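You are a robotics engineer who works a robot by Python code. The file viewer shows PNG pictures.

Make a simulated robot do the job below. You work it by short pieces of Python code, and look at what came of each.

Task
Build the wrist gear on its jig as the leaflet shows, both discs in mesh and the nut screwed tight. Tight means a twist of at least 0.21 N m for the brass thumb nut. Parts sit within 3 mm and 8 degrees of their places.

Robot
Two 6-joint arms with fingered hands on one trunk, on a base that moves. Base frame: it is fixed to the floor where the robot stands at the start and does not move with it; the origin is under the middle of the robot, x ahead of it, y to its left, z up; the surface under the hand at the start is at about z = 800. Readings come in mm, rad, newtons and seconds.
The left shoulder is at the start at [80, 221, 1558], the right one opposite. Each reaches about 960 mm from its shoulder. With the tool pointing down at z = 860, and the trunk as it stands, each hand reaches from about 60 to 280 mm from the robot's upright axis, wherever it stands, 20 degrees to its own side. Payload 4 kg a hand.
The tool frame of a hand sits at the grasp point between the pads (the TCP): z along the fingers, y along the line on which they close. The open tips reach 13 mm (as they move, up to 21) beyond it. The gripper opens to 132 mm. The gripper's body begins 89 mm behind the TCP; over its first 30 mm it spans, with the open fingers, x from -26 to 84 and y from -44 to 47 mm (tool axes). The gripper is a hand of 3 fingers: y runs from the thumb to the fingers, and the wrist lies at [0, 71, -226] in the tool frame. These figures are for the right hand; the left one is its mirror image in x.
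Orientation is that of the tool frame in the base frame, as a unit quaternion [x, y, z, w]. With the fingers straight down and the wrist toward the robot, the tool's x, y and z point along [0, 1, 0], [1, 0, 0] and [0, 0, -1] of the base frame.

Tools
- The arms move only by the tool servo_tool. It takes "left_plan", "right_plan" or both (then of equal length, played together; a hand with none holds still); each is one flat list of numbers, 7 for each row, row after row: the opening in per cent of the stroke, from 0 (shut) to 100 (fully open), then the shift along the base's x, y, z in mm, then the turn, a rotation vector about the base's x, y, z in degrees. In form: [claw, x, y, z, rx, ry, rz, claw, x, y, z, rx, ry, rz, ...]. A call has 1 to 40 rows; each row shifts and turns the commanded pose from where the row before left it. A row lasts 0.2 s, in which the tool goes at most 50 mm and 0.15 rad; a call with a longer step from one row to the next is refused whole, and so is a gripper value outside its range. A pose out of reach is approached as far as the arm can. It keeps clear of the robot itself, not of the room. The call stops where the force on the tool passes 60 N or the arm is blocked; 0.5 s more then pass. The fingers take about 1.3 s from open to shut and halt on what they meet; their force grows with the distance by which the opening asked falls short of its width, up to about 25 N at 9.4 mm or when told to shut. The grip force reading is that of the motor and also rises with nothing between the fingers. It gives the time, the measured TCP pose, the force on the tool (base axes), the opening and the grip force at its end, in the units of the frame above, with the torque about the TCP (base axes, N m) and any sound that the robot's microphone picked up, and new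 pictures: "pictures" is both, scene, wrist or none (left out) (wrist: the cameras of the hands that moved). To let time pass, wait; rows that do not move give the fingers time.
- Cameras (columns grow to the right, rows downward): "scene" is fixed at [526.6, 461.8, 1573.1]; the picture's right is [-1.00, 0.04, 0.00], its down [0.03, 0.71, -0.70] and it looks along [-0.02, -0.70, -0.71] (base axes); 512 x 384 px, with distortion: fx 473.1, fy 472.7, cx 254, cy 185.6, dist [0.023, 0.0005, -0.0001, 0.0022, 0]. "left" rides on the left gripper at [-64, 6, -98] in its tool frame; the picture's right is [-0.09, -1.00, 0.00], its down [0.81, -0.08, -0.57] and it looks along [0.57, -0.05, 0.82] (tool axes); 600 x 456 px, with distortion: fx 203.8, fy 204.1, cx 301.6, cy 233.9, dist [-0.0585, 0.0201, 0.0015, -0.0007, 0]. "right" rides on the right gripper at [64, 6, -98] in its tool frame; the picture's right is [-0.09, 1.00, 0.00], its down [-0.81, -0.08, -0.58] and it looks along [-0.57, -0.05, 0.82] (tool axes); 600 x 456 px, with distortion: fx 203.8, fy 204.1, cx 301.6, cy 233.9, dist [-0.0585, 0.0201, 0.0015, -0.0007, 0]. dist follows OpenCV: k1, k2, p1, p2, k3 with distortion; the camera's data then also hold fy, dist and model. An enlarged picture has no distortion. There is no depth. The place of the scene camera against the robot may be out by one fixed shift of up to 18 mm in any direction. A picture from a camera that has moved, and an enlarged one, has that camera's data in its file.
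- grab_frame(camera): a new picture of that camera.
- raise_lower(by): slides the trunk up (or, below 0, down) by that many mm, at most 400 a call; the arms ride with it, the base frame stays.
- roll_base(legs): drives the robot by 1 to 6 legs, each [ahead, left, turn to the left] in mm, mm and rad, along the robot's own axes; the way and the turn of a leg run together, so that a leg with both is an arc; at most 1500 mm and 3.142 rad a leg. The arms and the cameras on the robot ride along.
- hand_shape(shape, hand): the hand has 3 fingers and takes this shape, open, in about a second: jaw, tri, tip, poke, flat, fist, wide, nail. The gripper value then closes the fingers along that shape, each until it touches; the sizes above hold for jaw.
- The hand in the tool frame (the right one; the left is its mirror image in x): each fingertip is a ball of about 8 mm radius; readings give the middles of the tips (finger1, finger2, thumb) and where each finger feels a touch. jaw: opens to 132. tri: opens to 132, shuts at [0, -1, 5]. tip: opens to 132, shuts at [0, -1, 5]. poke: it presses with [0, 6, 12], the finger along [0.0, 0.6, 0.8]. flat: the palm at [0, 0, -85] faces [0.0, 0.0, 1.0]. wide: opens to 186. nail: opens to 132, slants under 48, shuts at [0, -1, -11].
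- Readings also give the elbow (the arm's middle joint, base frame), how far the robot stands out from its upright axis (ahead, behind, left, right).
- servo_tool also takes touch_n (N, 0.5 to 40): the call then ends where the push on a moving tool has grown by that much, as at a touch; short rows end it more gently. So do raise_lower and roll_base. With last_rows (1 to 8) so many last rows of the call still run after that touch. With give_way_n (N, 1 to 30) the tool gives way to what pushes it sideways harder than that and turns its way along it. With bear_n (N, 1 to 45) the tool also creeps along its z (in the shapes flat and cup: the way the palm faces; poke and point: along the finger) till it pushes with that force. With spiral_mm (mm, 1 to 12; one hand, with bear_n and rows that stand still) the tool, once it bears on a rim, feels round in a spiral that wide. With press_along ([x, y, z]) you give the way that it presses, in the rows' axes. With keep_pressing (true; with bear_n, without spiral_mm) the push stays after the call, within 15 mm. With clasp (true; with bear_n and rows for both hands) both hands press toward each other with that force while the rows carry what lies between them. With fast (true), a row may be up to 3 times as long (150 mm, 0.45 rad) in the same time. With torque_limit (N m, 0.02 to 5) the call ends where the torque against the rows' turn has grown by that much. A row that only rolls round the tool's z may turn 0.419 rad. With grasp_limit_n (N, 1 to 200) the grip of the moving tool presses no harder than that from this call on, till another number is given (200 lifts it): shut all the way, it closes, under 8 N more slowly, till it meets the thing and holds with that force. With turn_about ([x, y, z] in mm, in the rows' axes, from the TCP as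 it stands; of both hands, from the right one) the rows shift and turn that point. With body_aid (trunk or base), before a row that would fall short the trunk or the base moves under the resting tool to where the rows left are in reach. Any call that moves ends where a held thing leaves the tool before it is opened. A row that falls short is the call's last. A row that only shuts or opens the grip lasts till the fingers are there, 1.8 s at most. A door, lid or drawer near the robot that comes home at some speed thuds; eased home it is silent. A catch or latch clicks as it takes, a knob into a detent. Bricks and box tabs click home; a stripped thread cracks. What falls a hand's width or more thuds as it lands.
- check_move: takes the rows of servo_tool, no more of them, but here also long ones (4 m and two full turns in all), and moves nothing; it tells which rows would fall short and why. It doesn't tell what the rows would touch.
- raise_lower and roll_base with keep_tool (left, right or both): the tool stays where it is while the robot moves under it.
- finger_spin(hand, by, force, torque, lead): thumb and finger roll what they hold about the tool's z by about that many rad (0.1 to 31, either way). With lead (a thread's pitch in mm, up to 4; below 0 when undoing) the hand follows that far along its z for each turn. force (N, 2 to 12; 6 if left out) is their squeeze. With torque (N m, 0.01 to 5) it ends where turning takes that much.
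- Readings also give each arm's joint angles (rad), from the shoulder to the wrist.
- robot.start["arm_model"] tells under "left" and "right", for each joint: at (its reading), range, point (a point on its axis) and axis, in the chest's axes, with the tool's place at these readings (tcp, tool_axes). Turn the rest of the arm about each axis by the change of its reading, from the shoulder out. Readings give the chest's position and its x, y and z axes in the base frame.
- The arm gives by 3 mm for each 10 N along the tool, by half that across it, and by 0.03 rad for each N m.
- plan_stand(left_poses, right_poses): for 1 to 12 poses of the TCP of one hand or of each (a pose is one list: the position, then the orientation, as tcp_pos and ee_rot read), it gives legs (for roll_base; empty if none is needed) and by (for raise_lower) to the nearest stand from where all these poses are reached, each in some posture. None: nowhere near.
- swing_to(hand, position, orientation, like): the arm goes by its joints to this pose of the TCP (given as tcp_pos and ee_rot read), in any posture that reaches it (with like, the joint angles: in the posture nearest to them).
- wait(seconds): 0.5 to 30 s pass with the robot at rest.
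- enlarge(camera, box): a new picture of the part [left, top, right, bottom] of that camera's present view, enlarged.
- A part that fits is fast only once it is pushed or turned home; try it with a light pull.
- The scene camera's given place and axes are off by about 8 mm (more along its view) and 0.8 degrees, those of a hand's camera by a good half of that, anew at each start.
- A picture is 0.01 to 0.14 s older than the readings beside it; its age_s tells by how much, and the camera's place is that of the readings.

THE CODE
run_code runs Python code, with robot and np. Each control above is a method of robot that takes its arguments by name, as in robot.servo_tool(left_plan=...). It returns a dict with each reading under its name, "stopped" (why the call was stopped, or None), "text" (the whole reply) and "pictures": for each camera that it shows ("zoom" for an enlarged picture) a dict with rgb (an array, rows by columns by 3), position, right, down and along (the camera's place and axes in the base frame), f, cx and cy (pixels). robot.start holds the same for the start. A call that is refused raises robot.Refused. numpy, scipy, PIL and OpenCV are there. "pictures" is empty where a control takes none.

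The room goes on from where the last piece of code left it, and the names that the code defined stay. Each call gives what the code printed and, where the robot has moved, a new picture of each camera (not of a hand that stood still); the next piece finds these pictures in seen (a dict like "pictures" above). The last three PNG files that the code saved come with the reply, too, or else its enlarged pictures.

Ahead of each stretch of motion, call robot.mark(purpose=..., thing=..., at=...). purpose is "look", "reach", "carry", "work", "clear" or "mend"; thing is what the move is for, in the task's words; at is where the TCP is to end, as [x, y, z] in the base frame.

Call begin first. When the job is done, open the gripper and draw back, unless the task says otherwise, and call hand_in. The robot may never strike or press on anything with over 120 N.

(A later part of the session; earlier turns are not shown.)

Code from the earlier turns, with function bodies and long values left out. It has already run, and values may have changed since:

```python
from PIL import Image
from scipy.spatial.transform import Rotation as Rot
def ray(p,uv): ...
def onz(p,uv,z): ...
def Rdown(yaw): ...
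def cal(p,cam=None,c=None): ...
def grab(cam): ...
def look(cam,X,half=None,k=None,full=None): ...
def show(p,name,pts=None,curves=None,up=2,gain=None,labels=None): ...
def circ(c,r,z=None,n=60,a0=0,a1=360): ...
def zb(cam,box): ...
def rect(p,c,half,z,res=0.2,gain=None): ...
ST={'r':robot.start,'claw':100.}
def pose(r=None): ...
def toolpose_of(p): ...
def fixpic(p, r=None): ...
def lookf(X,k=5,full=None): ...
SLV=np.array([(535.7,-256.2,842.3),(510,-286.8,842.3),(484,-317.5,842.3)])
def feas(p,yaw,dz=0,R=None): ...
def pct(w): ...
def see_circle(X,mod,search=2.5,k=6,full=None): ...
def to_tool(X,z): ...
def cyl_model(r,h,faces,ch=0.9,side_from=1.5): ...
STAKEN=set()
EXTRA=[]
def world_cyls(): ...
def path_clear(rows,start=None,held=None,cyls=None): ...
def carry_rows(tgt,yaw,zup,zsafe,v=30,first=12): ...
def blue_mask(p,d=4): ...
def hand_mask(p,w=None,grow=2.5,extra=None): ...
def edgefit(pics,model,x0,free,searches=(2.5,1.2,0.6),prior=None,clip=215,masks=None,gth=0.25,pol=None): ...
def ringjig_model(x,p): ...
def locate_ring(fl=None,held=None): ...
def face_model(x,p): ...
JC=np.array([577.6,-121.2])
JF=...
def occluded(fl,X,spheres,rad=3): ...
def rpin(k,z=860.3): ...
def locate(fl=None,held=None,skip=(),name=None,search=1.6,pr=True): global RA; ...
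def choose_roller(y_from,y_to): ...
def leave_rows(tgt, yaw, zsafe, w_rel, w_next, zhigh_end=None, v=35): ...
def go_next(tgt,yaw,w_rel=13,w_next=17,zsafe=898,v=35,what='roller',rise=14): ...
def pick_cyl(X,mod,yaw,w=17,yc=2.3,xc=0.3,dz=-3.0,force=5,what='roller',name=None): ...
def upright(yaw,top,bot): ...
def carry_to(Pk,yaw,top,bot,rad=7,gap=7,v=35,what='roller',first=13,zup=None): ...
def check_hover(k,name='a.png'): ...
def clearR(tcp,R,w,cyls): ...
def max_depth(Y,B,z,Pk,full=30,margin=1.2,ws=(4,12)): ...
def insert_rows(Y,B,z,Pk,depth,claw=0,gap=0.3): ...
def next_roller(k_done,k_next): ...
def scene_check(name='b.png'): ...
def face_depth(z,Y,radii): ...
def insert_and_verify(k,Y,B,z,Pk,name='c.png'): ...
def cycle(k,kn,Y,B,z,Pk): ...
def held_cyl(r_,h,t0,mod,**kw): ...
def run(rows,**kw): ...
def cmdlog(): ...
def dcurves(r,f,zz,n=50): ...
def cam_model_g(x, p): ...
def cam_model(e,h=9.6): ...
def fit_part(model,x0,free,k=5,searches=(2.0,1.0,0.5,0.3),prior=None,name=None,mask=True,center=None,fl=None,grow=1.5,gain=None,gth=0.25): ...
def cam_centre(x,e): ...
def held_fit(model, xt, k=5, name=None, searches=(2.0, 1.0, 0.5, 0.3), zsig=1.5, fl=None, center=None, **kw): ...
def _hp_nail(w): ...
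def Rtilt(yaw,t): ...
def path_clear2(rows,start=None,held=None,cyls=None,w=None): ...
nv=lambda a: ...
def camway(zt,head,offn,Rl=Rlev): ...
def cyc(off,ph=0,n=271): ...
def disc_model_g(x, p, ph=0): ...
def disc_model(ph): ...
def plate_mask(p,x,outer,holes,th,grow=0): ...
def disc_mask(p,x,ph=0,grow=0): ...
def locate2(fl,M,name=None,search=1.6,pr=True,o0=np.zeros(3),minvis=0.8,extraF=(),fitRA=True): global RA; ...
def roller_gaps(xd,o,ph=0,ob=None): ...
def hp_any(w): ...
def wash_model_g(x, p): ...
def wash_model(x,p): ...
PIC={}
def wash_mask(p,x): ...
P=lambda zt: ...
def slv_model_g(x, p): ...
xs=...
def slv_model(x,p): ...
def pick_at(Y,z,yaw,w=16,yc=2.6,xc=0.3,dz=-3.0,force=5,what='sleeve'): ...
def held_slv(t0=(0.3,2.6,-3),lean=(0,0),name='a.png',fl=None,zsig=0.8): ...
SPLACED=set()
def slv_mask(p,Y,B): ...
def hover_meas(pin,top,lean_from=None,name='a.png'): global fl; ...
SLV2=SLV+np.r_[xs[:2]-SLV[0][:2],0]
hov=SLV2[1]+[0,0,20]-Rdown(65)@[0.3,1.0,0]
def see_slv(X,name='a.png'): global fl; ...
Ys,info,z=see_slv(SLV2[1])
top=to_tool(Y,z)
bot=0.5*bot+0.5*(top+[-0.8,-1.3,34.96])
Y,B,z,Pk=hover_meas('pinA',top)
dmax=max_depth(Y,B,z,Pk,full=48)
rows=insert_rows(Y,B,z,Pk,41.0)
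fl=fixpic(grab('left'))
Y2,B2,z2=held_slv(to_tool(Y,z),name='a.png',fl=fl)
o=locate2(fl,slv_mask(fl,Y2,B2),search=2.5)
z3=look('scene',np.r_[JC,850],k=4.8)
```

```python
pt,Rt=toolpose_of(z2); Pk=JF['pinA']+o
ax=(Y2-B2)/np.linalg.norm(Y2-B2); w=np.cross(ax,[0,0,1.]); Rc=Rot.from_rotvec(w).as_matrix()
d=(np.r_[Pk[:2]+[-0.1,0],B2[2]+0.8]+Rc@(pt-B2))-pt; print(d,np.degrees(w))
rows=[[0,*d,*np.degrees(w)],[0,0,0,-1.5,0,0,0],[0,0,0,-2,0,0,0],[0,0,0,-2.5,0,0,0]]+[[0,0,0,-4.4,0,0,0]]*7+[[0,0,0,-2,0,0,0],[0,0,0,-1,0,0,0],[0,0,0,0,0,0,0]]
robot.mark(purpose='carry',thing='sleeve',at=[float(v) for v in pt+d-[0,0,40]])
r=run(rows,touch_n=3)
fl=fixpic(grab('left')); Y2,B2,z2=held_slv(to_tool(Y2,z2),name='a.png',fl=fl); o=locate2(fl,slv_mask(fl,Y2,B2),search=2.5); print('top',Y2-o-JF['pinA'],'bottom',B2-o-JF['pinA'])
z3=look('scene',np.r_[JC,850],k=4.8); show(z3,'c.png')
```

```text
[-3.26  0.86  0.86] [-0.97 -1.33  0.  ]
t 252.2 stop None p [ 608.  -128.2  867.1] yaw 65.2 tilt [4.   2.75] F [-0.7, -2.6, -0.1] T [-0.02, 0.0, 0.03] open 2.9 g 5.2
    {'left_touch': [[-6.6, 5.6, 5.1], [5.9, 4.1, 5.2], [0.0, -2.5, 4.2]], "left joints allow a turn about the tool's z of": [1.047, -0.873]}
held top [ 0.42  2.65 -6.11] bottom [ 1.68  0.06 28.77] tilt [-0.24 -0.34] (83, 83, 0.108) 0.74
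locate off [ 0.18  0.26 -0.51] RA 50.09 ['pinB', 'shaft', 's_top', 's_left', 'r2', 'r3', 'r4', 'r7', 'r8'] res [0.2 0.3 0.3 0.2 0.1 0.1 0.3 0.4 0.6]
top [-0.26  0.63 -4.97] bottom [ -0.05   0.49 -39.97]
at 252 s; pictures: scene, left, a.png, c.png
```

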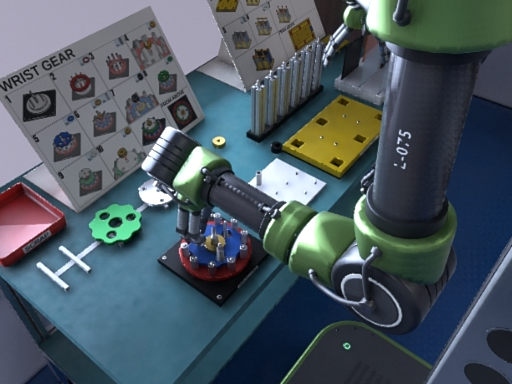

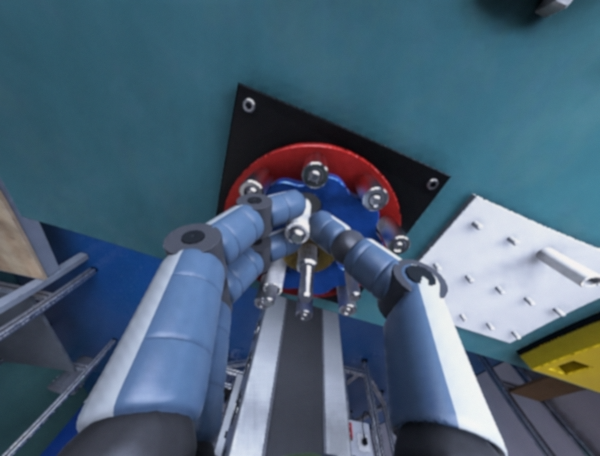

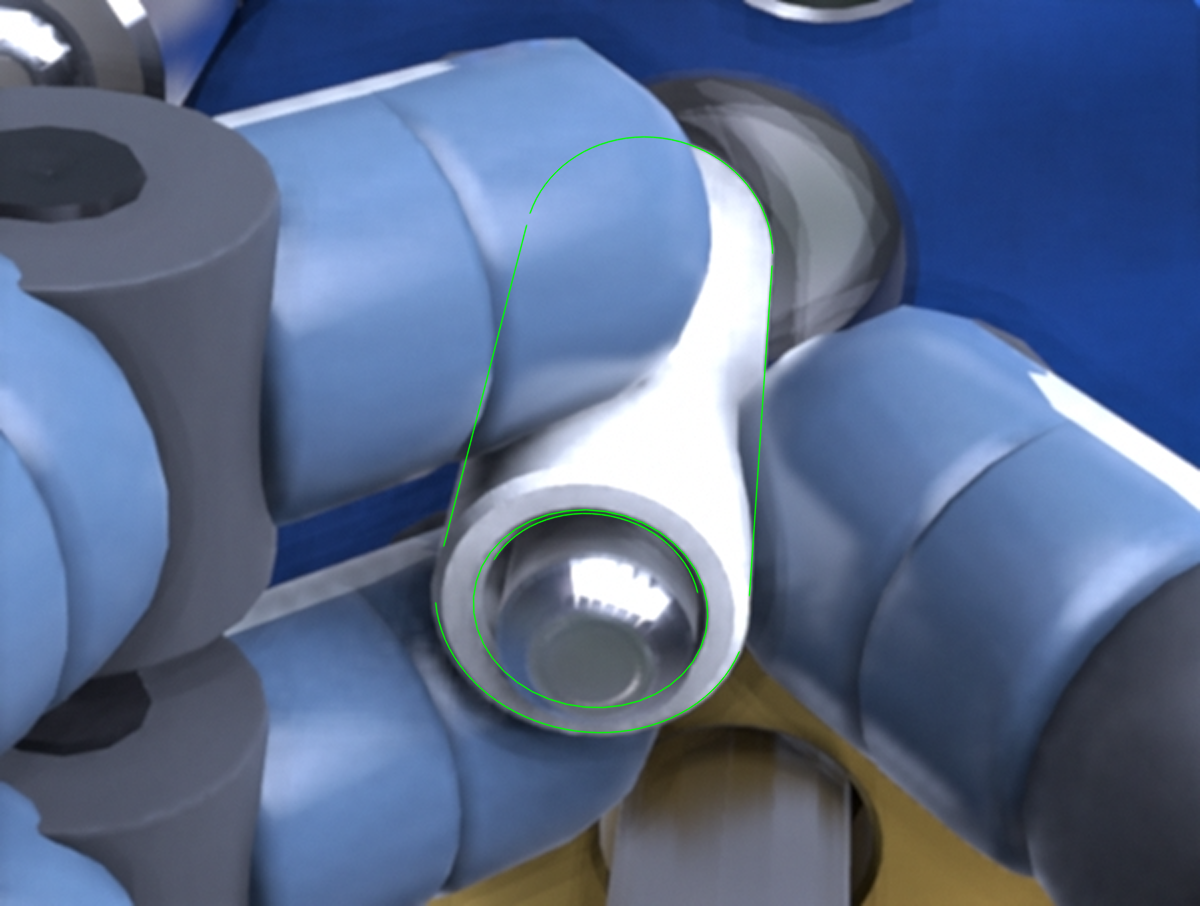

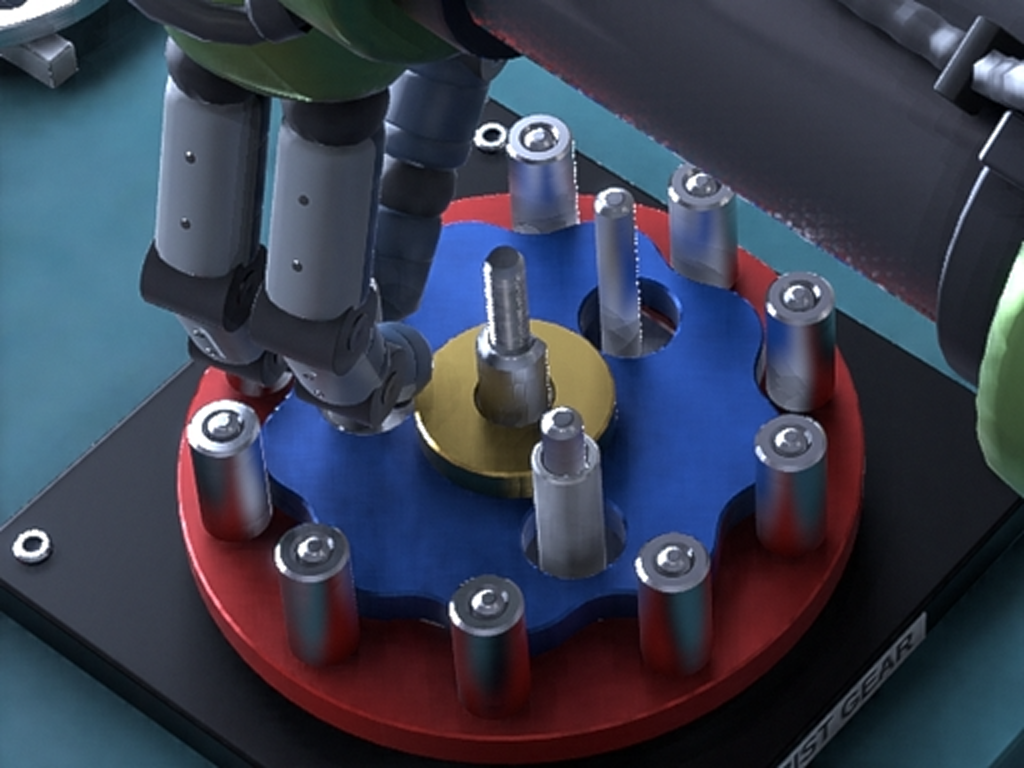

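```python
EXTRA.append([*JF['pinA'][:2],866.5,6.5]); SPLACED.add('pinA')
hov=np.r_[485.0,-317.8,842.3]+[0,0,20]-Rdown(60)@[0.3,1.0,0]
r=go_next(hov,60,w_rel=11,w_next=17,what='sleeve',rise=26)
z3=look('scene',np.r_[JC,850],k=6); show(z3,'c.png',curves=[circ(np.r_[JF[k][:2]+[-0.35,0.5],866.3],6.2) for k in SPLACED])
Ys,info,z=see_slv(np.r_[485.0,-317.8,842.3])
PIC['bc3']=lookf([435,-437,812],k=6,full=fl); PIC['full_s2']=fl; show(PIC['bc3'],'b.png',gain=0.5)
```

```text
path 14 903 0.3 [ 3.  5. 12. 11.  6. 16. 24. 33. 39. 19. 13. 11. 11. 11.]
t 253.1 stop None p [ 608.8 -125.9  867. ] yaw 65.4 tilt [3.89 2.78] F [0.0, -0.1, 0.3] T [0.01, 0.02, -0.01] open 11.6 g 0.0
    {'left_mean force': [-0.85, -1.04, 0.25], 'right_mean force': [0.14, -0.04, 0.07], "left joints allow a turn about the tool's z of": [1.047, -0.873]}
t 256.2 stop None p [ 485.2 -319.   861.4] yaw 59.9 tilt [0.09 0.33] F [-0.3, 0.8, 0.1] T [-0.02, -0.02, -0.01] open 17.2 g 0.1
    {'left_mean force': [-0.13, -0.19, -0.09], 'right_mean force': [-0.01, -0.28, 0.16], "left joints allow a turn about the tool's z of": [1.745, -0.524]}
sleeve [ 485.34 -318.45  842.3 ] [ 0.34 -0.65  0.  ] (129, 129, 0.073) [ 1.17  0.4  19.6 ]
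at 256 s; pictures: scene, left, c.png, a.png, b.png
```

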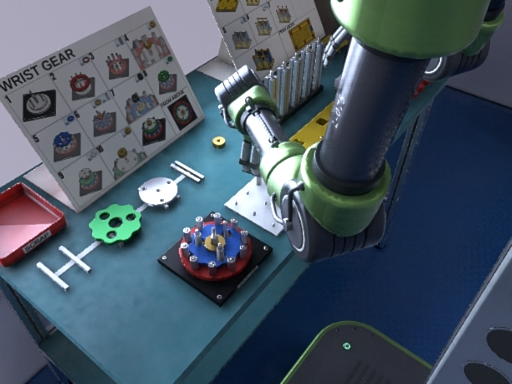

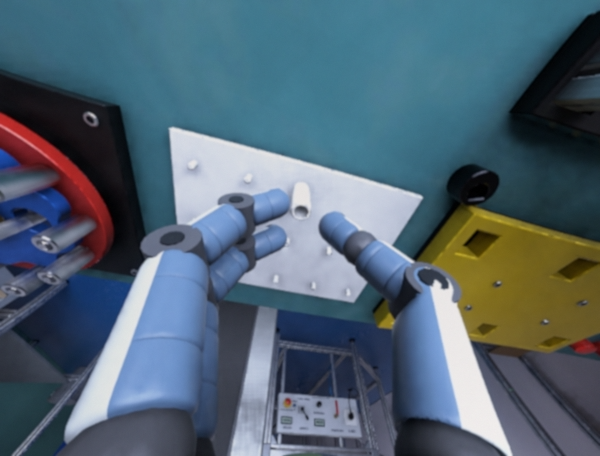

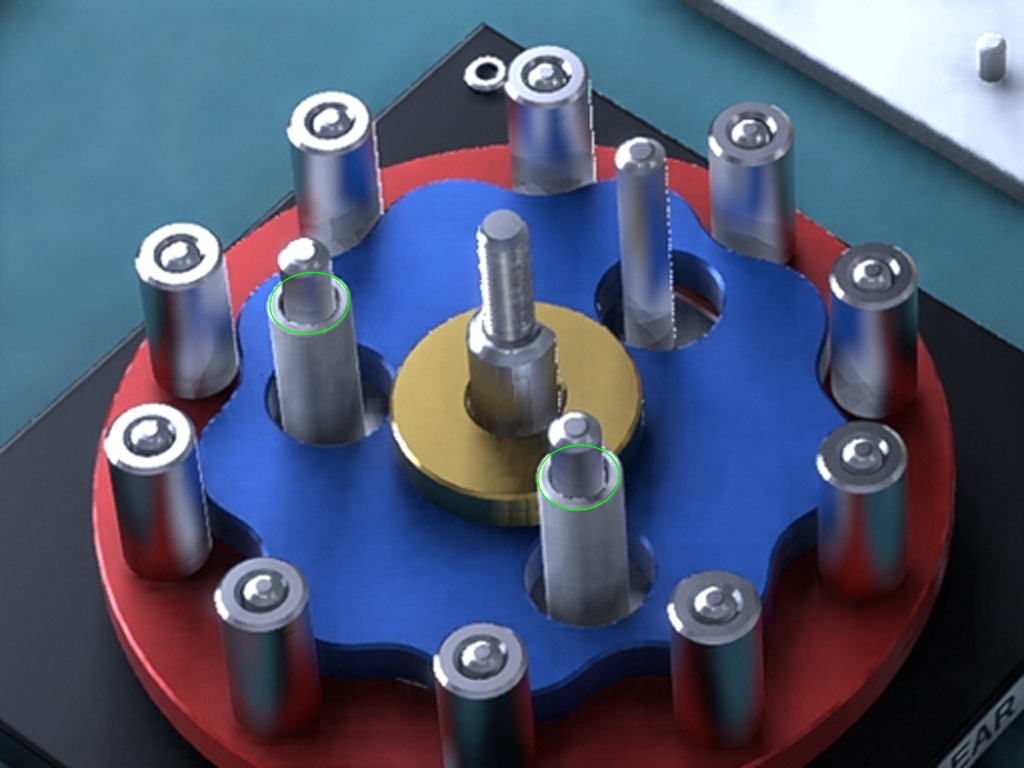

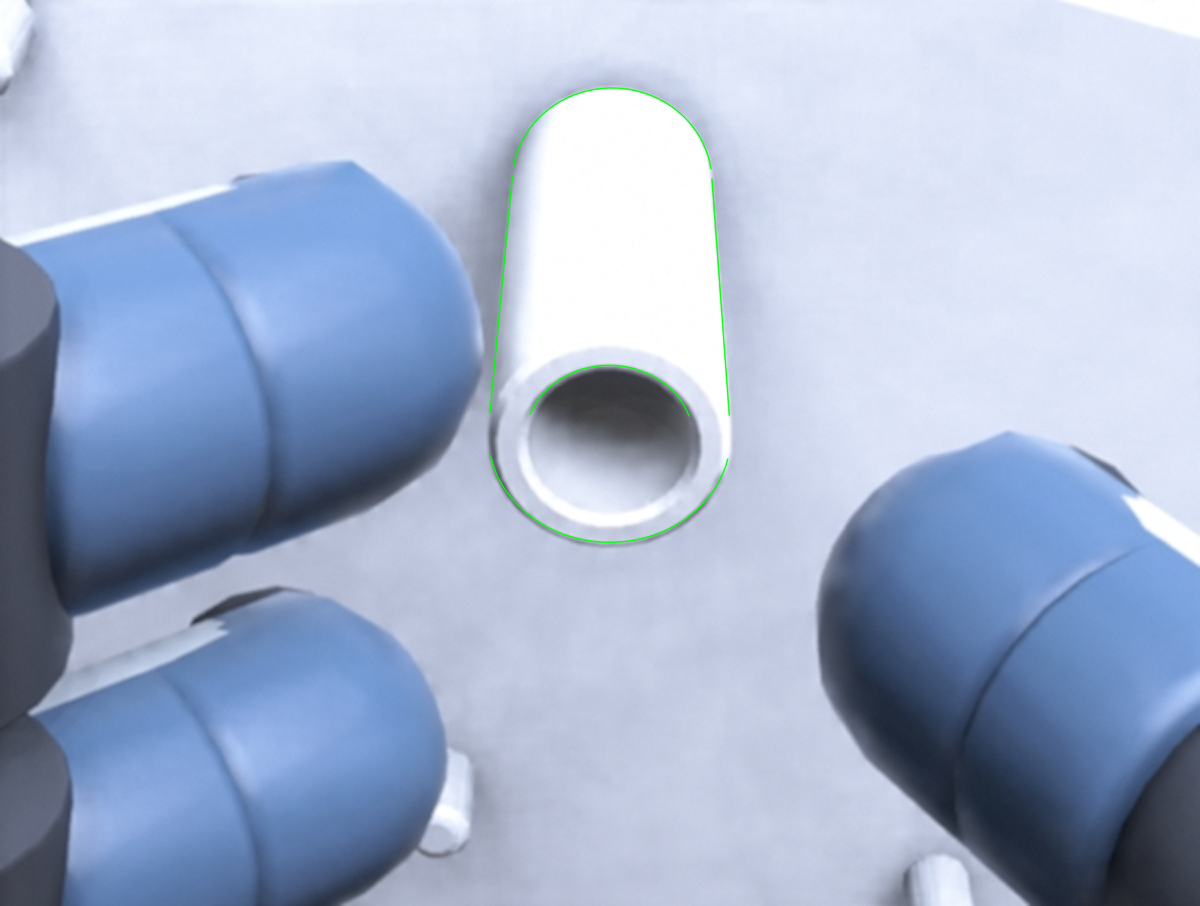

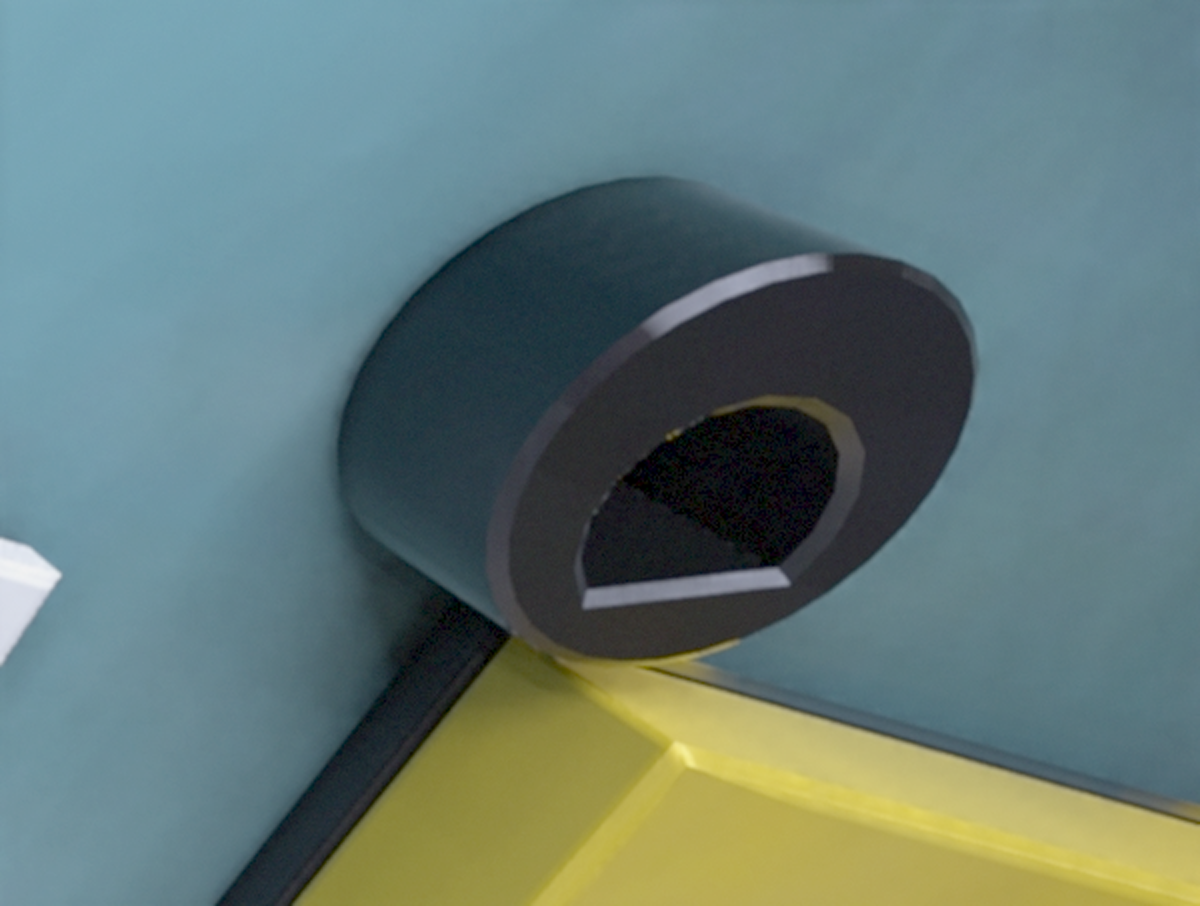

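```python
r=pick_at(Ys,z,60,dz=-2.5); STAKEN.add(2)
Y,B,z=held_slv(name=None); top=to_tool(Y,z); bot=to_tool(B,z)
r=carry_to(JF['pinB']+[0,0.3,0],52,top,bot,rad=6.5,gap=7,what='sleeve',first=14)
Y,B,z,Pk=hover_meas('pinB',top)
dmax=max_depth(Y,B,z,Pk,full=48); print(dmax)
z3=look('scene',np.r_[JC,870],k=6); show(z3,'c.png')
```

```text
t 258.5 stop None p [ 484.3 -320.7  839.1] yaw 60.5 tilt [ 0.08 -0.14] F [0.2, 0.0, -0.5] T [0.03, 0.03, 0.02] open 1.7 g 5.6
    {'left_mean force': [0.13, -0.11, 0.07], 'left_touch': [[-6.2, 6.9, 5.2], [6.4, 5.7, 5.4], [0.0, -2.4, 3.9]], 'right_mean force': [0.11, 0.12, -0.15], "left joints allow a turn about the tool's z of": [2.094, -0.524]}
held top [ 0.74  2.94 -3.2 ] bottom [ 0.05  2.05 31.79] tilt [-1.96 -0.3 ] (82, 83, 0.073) 0.77
path 12 922.0156141893339 0.6 861.1 [109. 110.  99.  82.  68.  51.  33.  15.   9.   7.   7.   7.]
t 261.0 stop None p [ 555.3 -147.6  919.7] yaw 51.6 tilt [-0.23  1.78] F [-0.3, 0.7, 0.4] T [0.01, -0.04, -0.02] open 0.5 g 5.2
    {'left_mean force': [0.21, -0.03, -0.27], 'left_touch': [[-6.5, 6.1, 5.1], [6.0, 5.8, 5.3], [0.0, -3.6, 4.2]], 'right_mean force': [0.19, -0.35, 0.17], "left joints allow a turn about the tool's z of": [0.524, -1.047]}
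held top [ 0.32  3.   -3.48] bottom [ 0.35  1.54 31.49] tilt [0.05 1.76] (89, 91, 0.06) 0.82
locate off [ 0.36  0.15 -0.6 ] RA 49.99 ['pinA', 's_top', 's_left', 'r0', 'r5', 'r6', 'r7', 'r8', 'r9'] res [0.2 0.2 0.3 0.2 0.5 0.4 0.2 0.5 0.4]
bottom - pin [-1.38  0.02 10.2 ]
(np.float64(30.0), np.float64(1.3810074132887316))
at 261 s; pictures: scene, left, a.png, b.png, c.png
```

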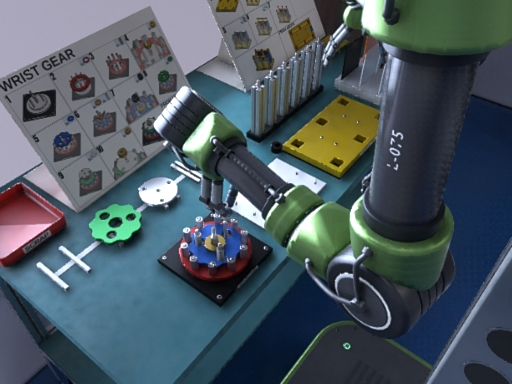

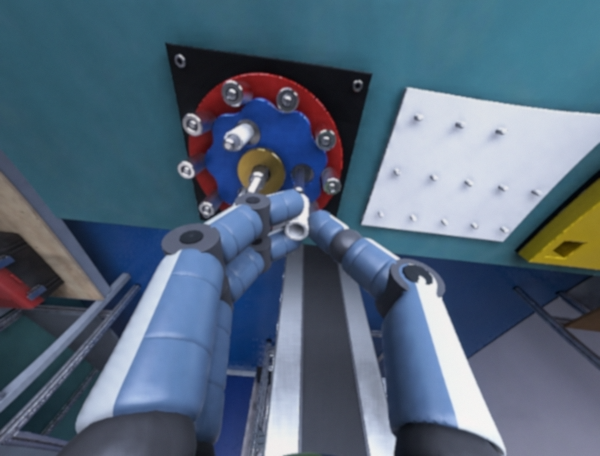

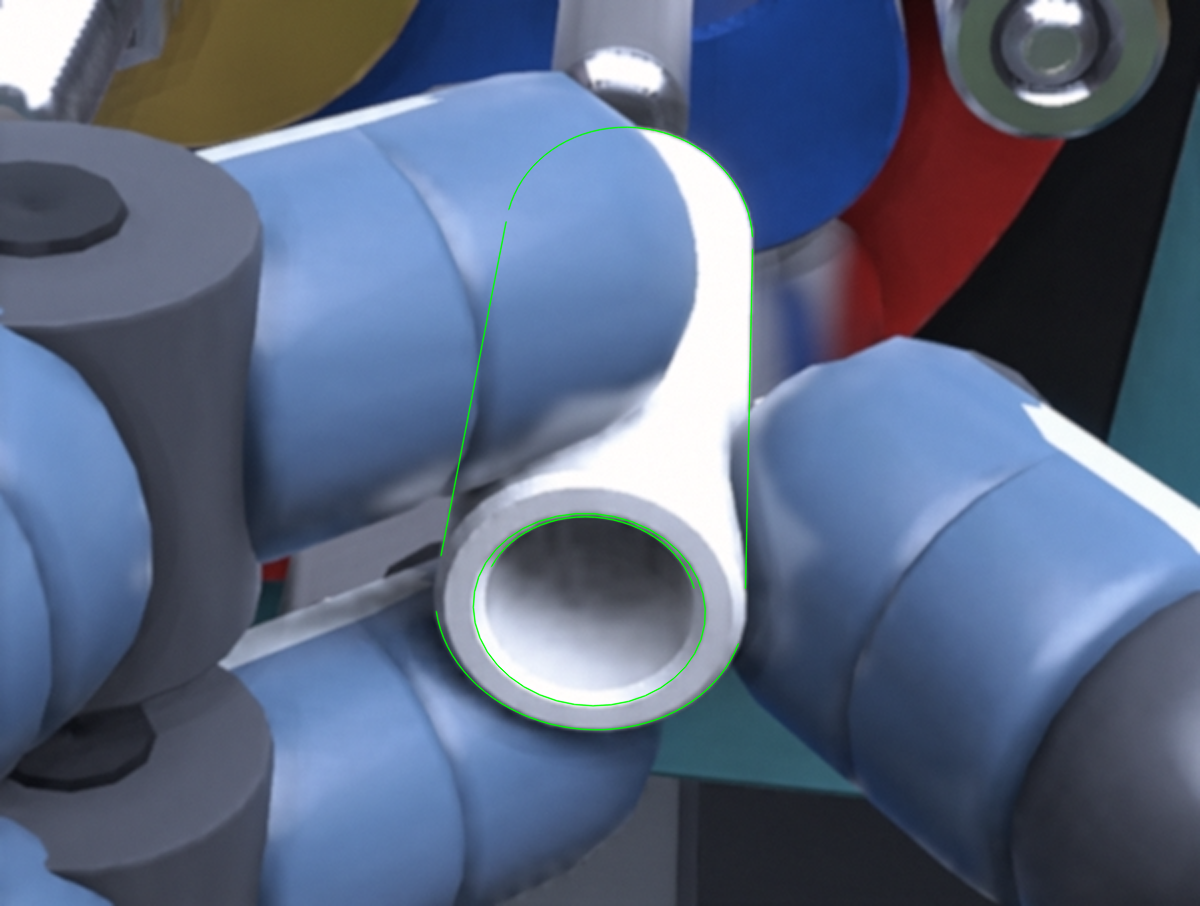

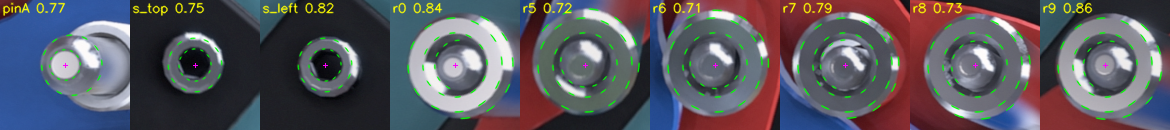

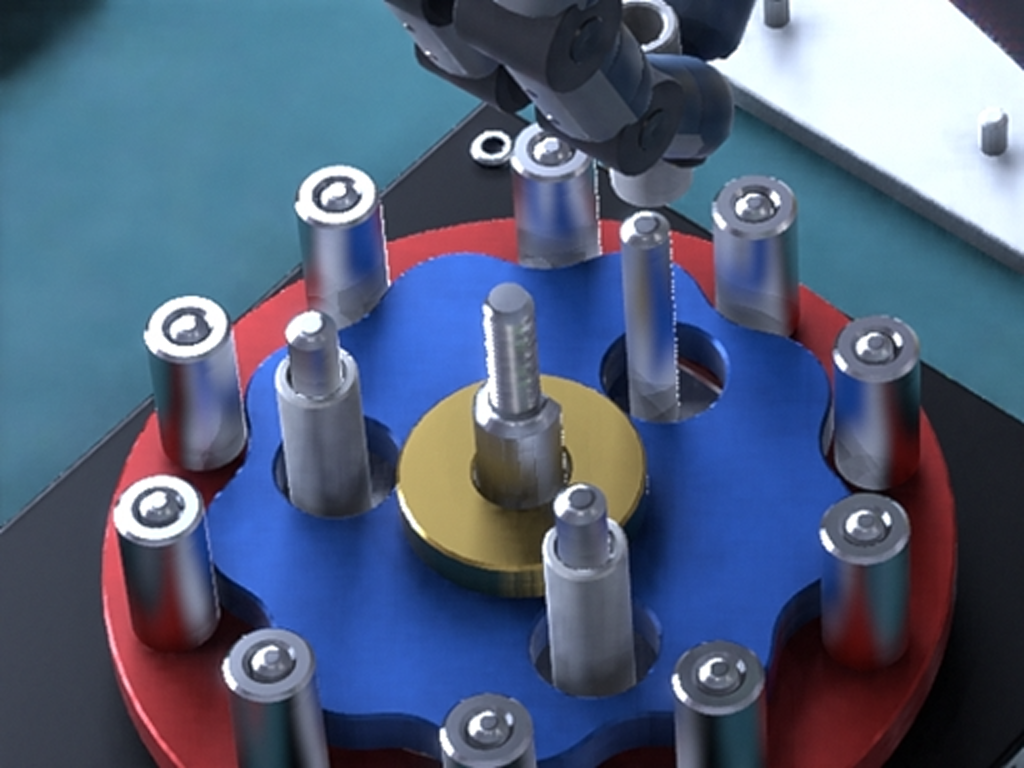

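```python
rows=insert_rows(Y,B,z,Pk+[-0.4,0,0],30.0)
r=run(rows,touch_n=3)
fl=fixpic(grab('left')); Y2,B2,z2=held_slv(to_tool(Y,z),name='a.png',fl=fl); o=locate2(fl,slv_mask(fl,Y2,B2),search=2.5); print('top',Y2-o-JF['pinB'],'bottom',B2-o-JF['pinB'])
# the black cam, from the picture taken at the third sleeve
zb3=PIC['bc3']; bcam_model=cam_model(-3,18)
def bc_g(x,p): return cam_model_g(np.r_[x[:6],13.15,-3,8.15,5.35,13.97,x[6]-0.85],p)
X0=onz(cal(zb3),[[715/2,505/2]],818.3)[0]; print(X0)
xc,info=edgefit([zb3],bc_g,[*X0,162,0,0,18],[0,1,3],searches=(3,1.5,0.8),clip=255,gth=0.08); print(xc,info)
xc,info=edgefit([zb3],bc_g,xc,[0,1,2,3,6],searches=(1,0.5,0.3),clip=255,gth=0.08); print(xc,info,cam_centre(xc,-3))
show(zb3,'b.png',curves=bc_g(xc,zb3),gain=0.5)
im=rect(PIC['full_s2'],xc[:2],100,818,res=0.2,gain=0.6); Image.fromarray(im).save('c.png')
```

```text
t 264.0 stop None p [ 555.  -147.5  880.5] yaw 51.8 tilt [1.54 2.01] F [-0.3, 0.0, -0.2] T [-0.01, -0.02, -0.03] open 0.5 g 5.0
    {'left_touch': [[-5.6, 6.5, 4.0], [5.2, 6.3, 5.2], [-0.1, -3.6, 3.5]], "left joints allow a turn about the tool's z of": [0.873, -1.047]}
held top [ 0.25  2.99 -3.58] bottom [ 0.2   1.53 31.39] tilt [ 0.1  -0.11] (85, 85, 0.061) 0.86
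locate off [ 0.45 -0.68 -0.3 ] RA 50.04 ['pinA', 's_top', 's_left', 'r0', 'r4', 'r6', 'r7', 'r8', 'r9'] res [0.4 0.5 0.4 0.3 0.5 0.5 0.2 0.6 0.5]
top [-0.17  0.39  4.59] bottom [ -0.1    0.45 -30.41]
[ 433.32 -439.6   818.3 ]
[ 432.28 -439.57  818.3   160.19    0.      0.     18.  ] (188, 225, 0.092)
[ 432.54 -439.56  818.76  165.61    0.      0.     18.06] (192, 193, 0.054) [ 435.45 -440.3   818.76]
at 264 s; pictures: scene, left, a.png, b.png, c.png
```

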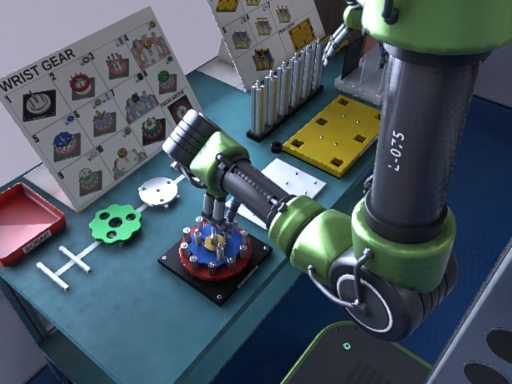

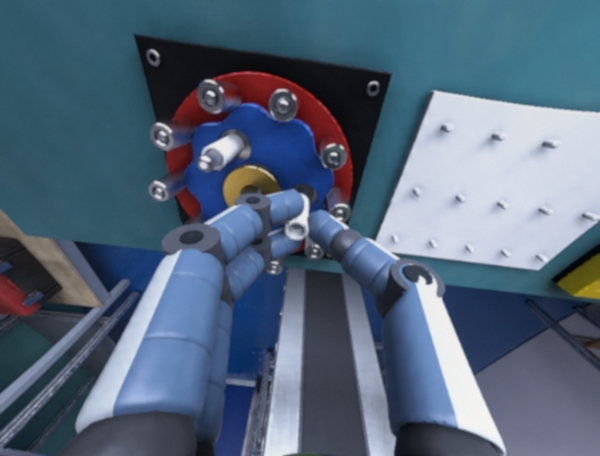

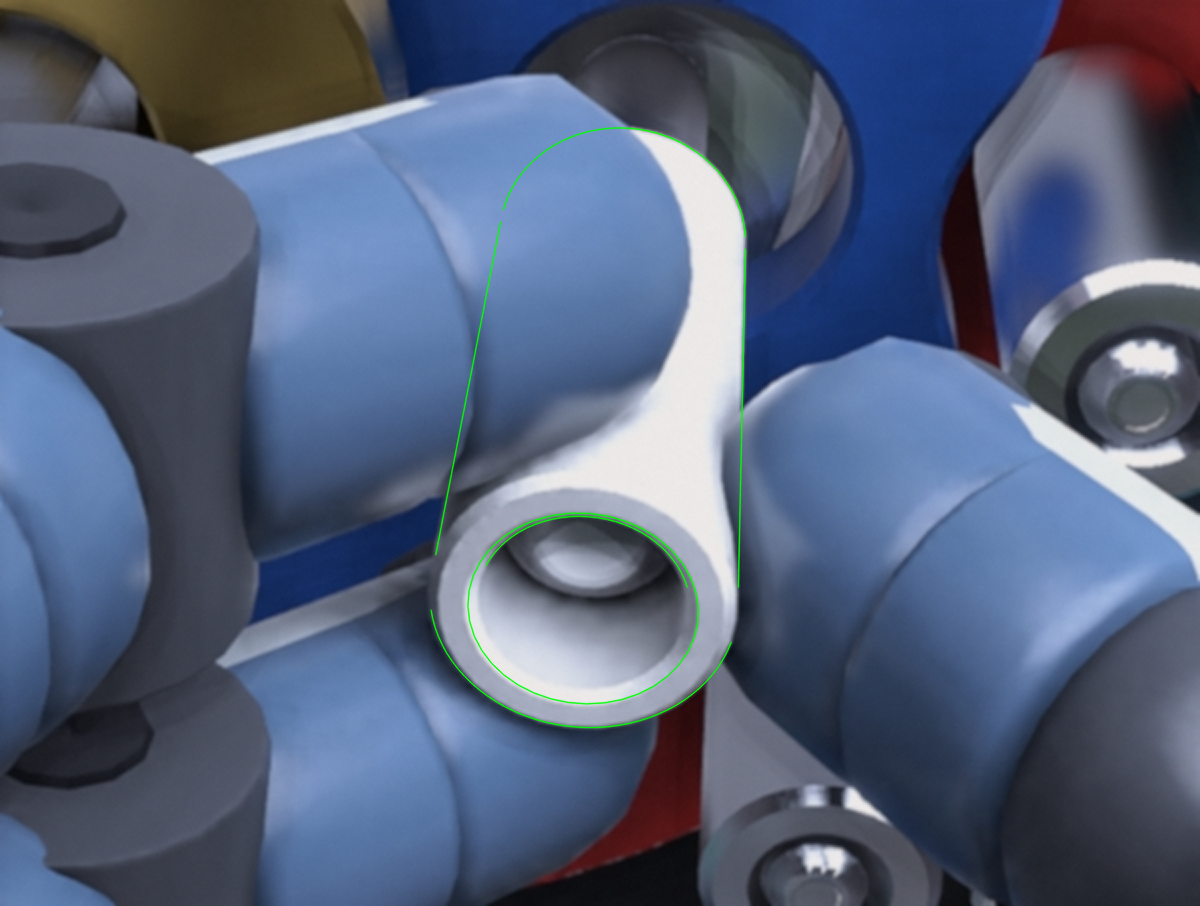

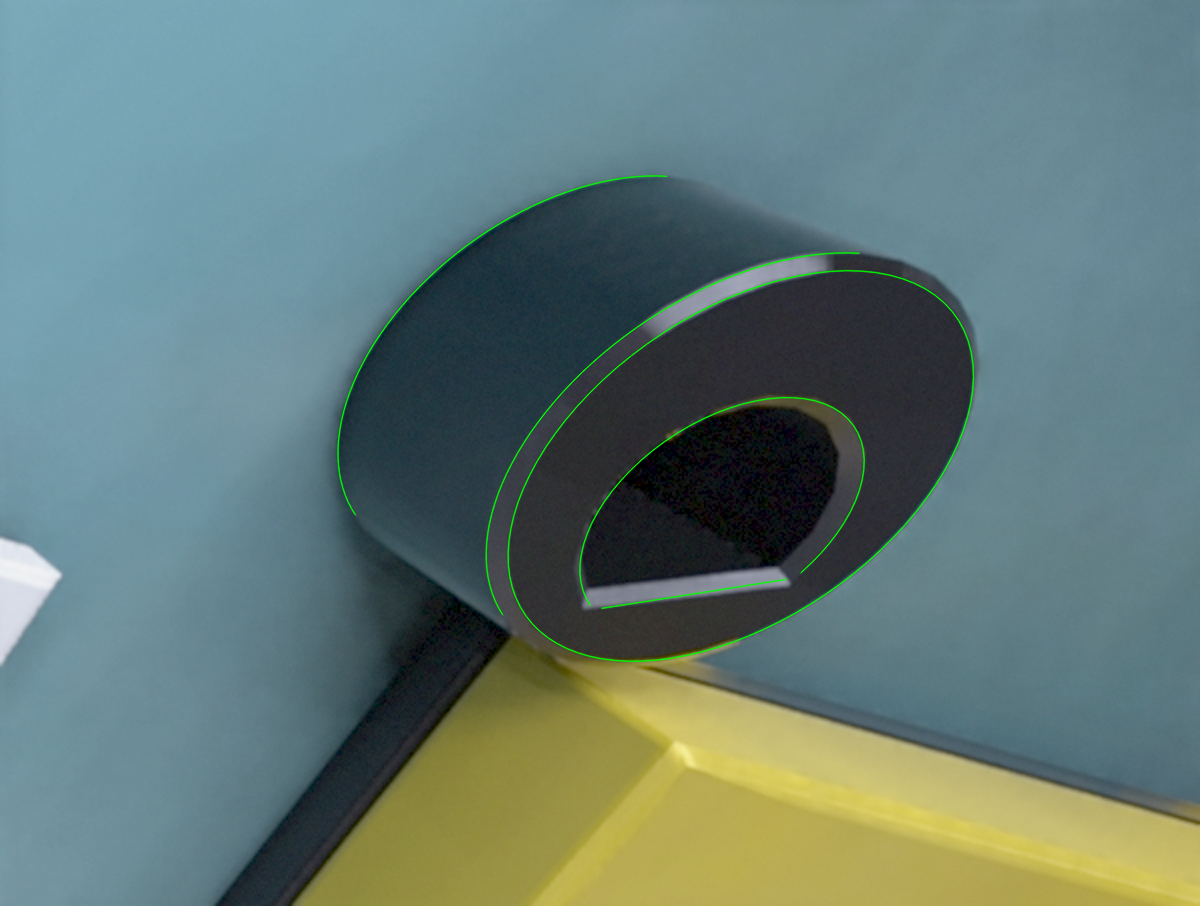

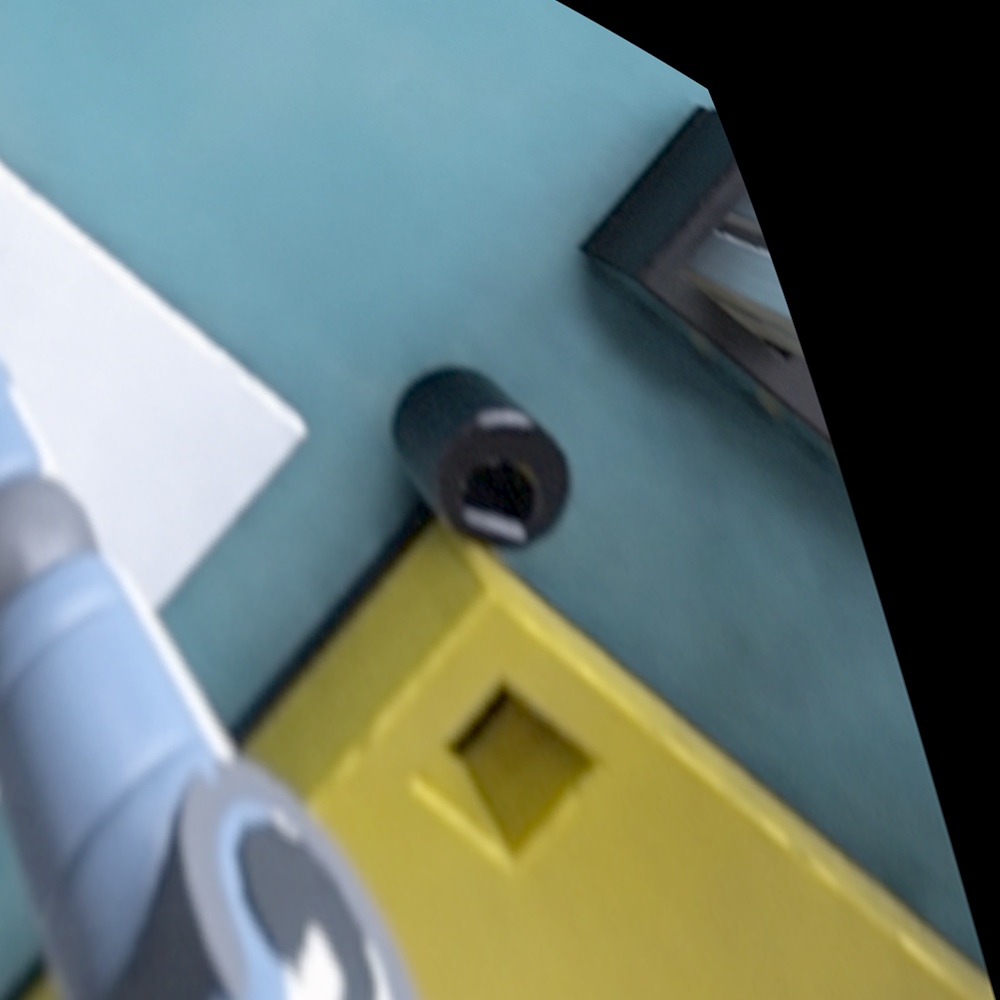

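```python
zr=zb('scene',[215,55,335,165]); show(zr,'a.png',up=2,gain=0.7); print(zr['rgb'].shape,zr['f'])
show(PIC['full_w'],'b.png',gain=0.7)
```

```text
(384, 512, 3) 1653.1
at 264 s; pictures: a.png, b.png
```

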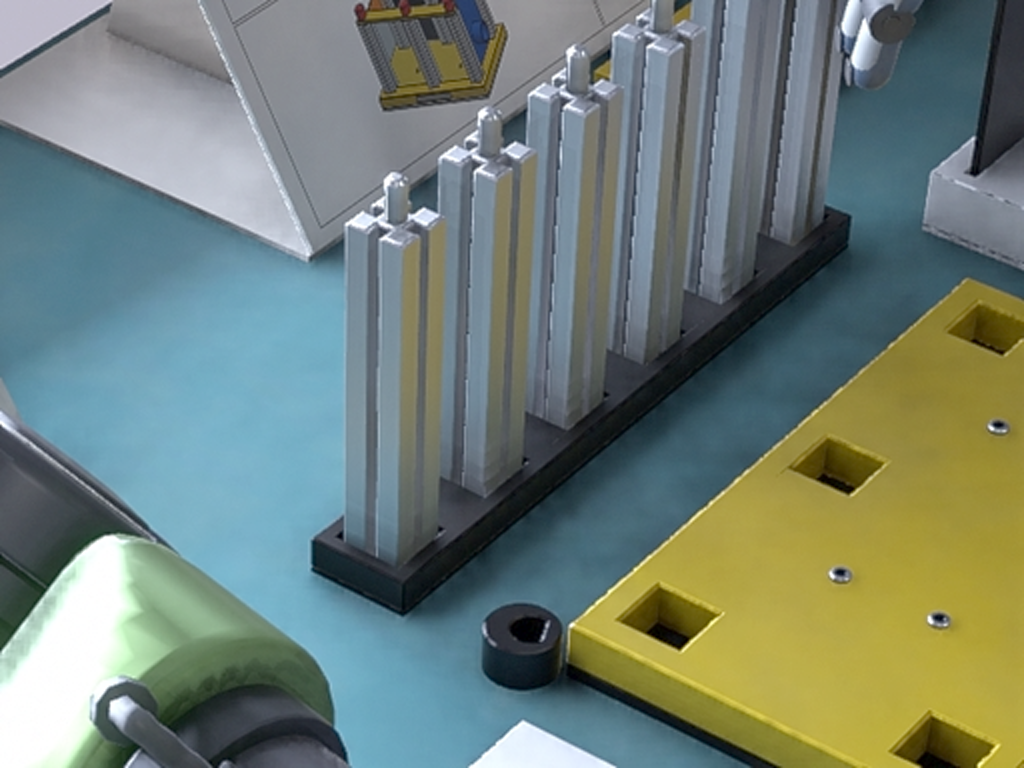

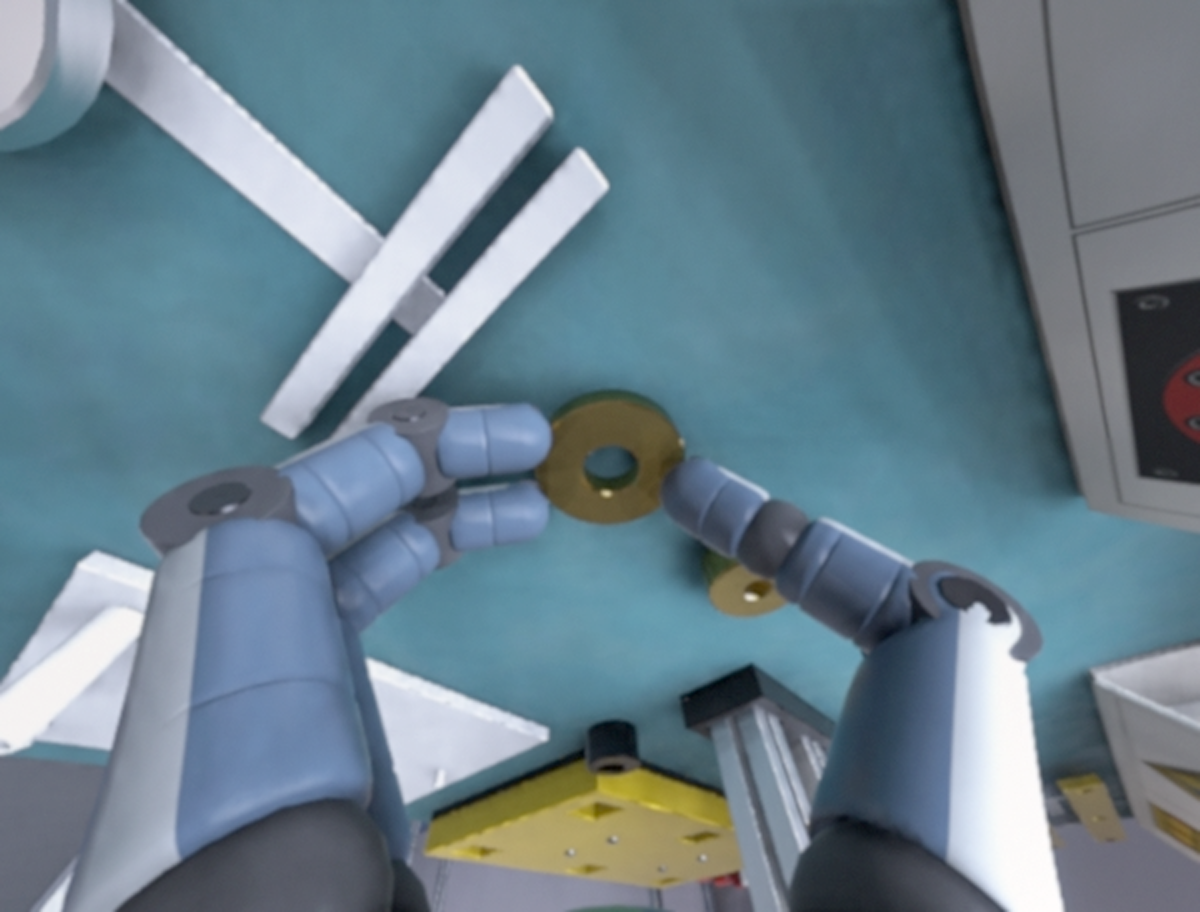

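```python
pc=cal(zr); e1=nv(48.5); e2=nv(-41.5)
def U2(uv): return [(uv[0]+0.5)/2-0.5,(uv[1]+0.5)/2-0.5]
C0=onz(pc,[U2((521,627))],818.3)[0]; print('cam centre (scene)',C0)
def rel(P): return np.array([(P[:2]-C0[:2])@e1,(P[:2]-C0[:2])@e2,P[2]])
for nm,uv,zz in [('rack near corner',(403,614),800.3),('rack left corner',(313,570),800.3),('rack far',(850,246),800.3),('base corner bottom',(567,678),800.3),('plate corner',(523,722),806.3)]:
    print(nm,rel(onz(pc,[U2(uv)],zz)[0]))
Pb=onz(pc,[U2((403,614))],800.3)[0]
def hgt(Pb,uv):
    d=ray(pc,[U2(uv)])[0]; o=pc['position']; t=((Pb[:2]-o[:2])@d[:2])/(d[:2]@d[:2]); return o+t*d
ht=hgt(Pb,(403,581)); print('rack top',ht)
for nm,uv,uvt in [('post near edge',(399,566),(400,248)),('post left edge',(345,540),(346,222)),('post right edge',(438,533),(446,218))]:
    P=onz(pc,[U2(uv)],ht[2])[0]; T=hgt(P,uvt); print(nm,rel(P),rel(T))
P1=(onz(pc,[U2((345,540))],ht[2])[0]+onz(pc,[U2((438,533))],ht[2])[0])/2; print('post centre',rel(P1),'stud top',rel(hgt(P1,(396,180))))
print('base top',rel(hgt(onz(pc,[U2((567,678))],800.3)[0],(569,627))))
z3=look('scene',pose()[0]+pose()[1]@[-64,6,-98],k=5); pt,Rt=pose()
box=np.array([[x_,y_,z_] for x_ in (-84,-50) for y_ in (-10,22) for z_ in (-89,-119)])
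show(z3,'a.png',pts=pt+box@Rt.T,labels=[str(list(b)) for b in box.tolist()])
fr=grab('right'); show(fr,'b.png')
for yw in (112,116,118,120,122,125):
    print(yw,[('%.2f'%feas([*JC,zz],yw)[1]) for zz in (875,915)])
```

```text
cam centre (scene) [ 434.99 -440.32  818.3 ]
rack near corner [  3.53  49.42 800.3 ]
rack left corner [  4.91  90.21 800.3 ]
rack far [-297.57   55.76  800.3 ]
base corner bottom [ -5.82 -16.78 800.3 ]
plate corner [ 28.21 -22.9  806.3 ]
rack top [ 474.6  -470.44  815.43]
post near edge [ -2.01  56.01 815.43] [ -0.91  57.41 948.58]
post left edge [ -1.19  80.25 815.43] [ -1.04  80.45 948.91]
post right edge [-25.78  57.01 815.43] [-25.46  57.44 947.87]
post centre [-13.49  68.63 815.43] stud top [-13.08  69.15 963.72]
base top [ -5.54 -16.37 823.46]
112 ['0.25', '0.22']
116 ['0.14', '0.11']
118 ['0.08', '0.06']
120 ['0.02', '0.00']
122 ['-0.04', '-0.05']
125 ['-0.13', '-0.13']
at 264 s; pictures: a.png, b.png
```

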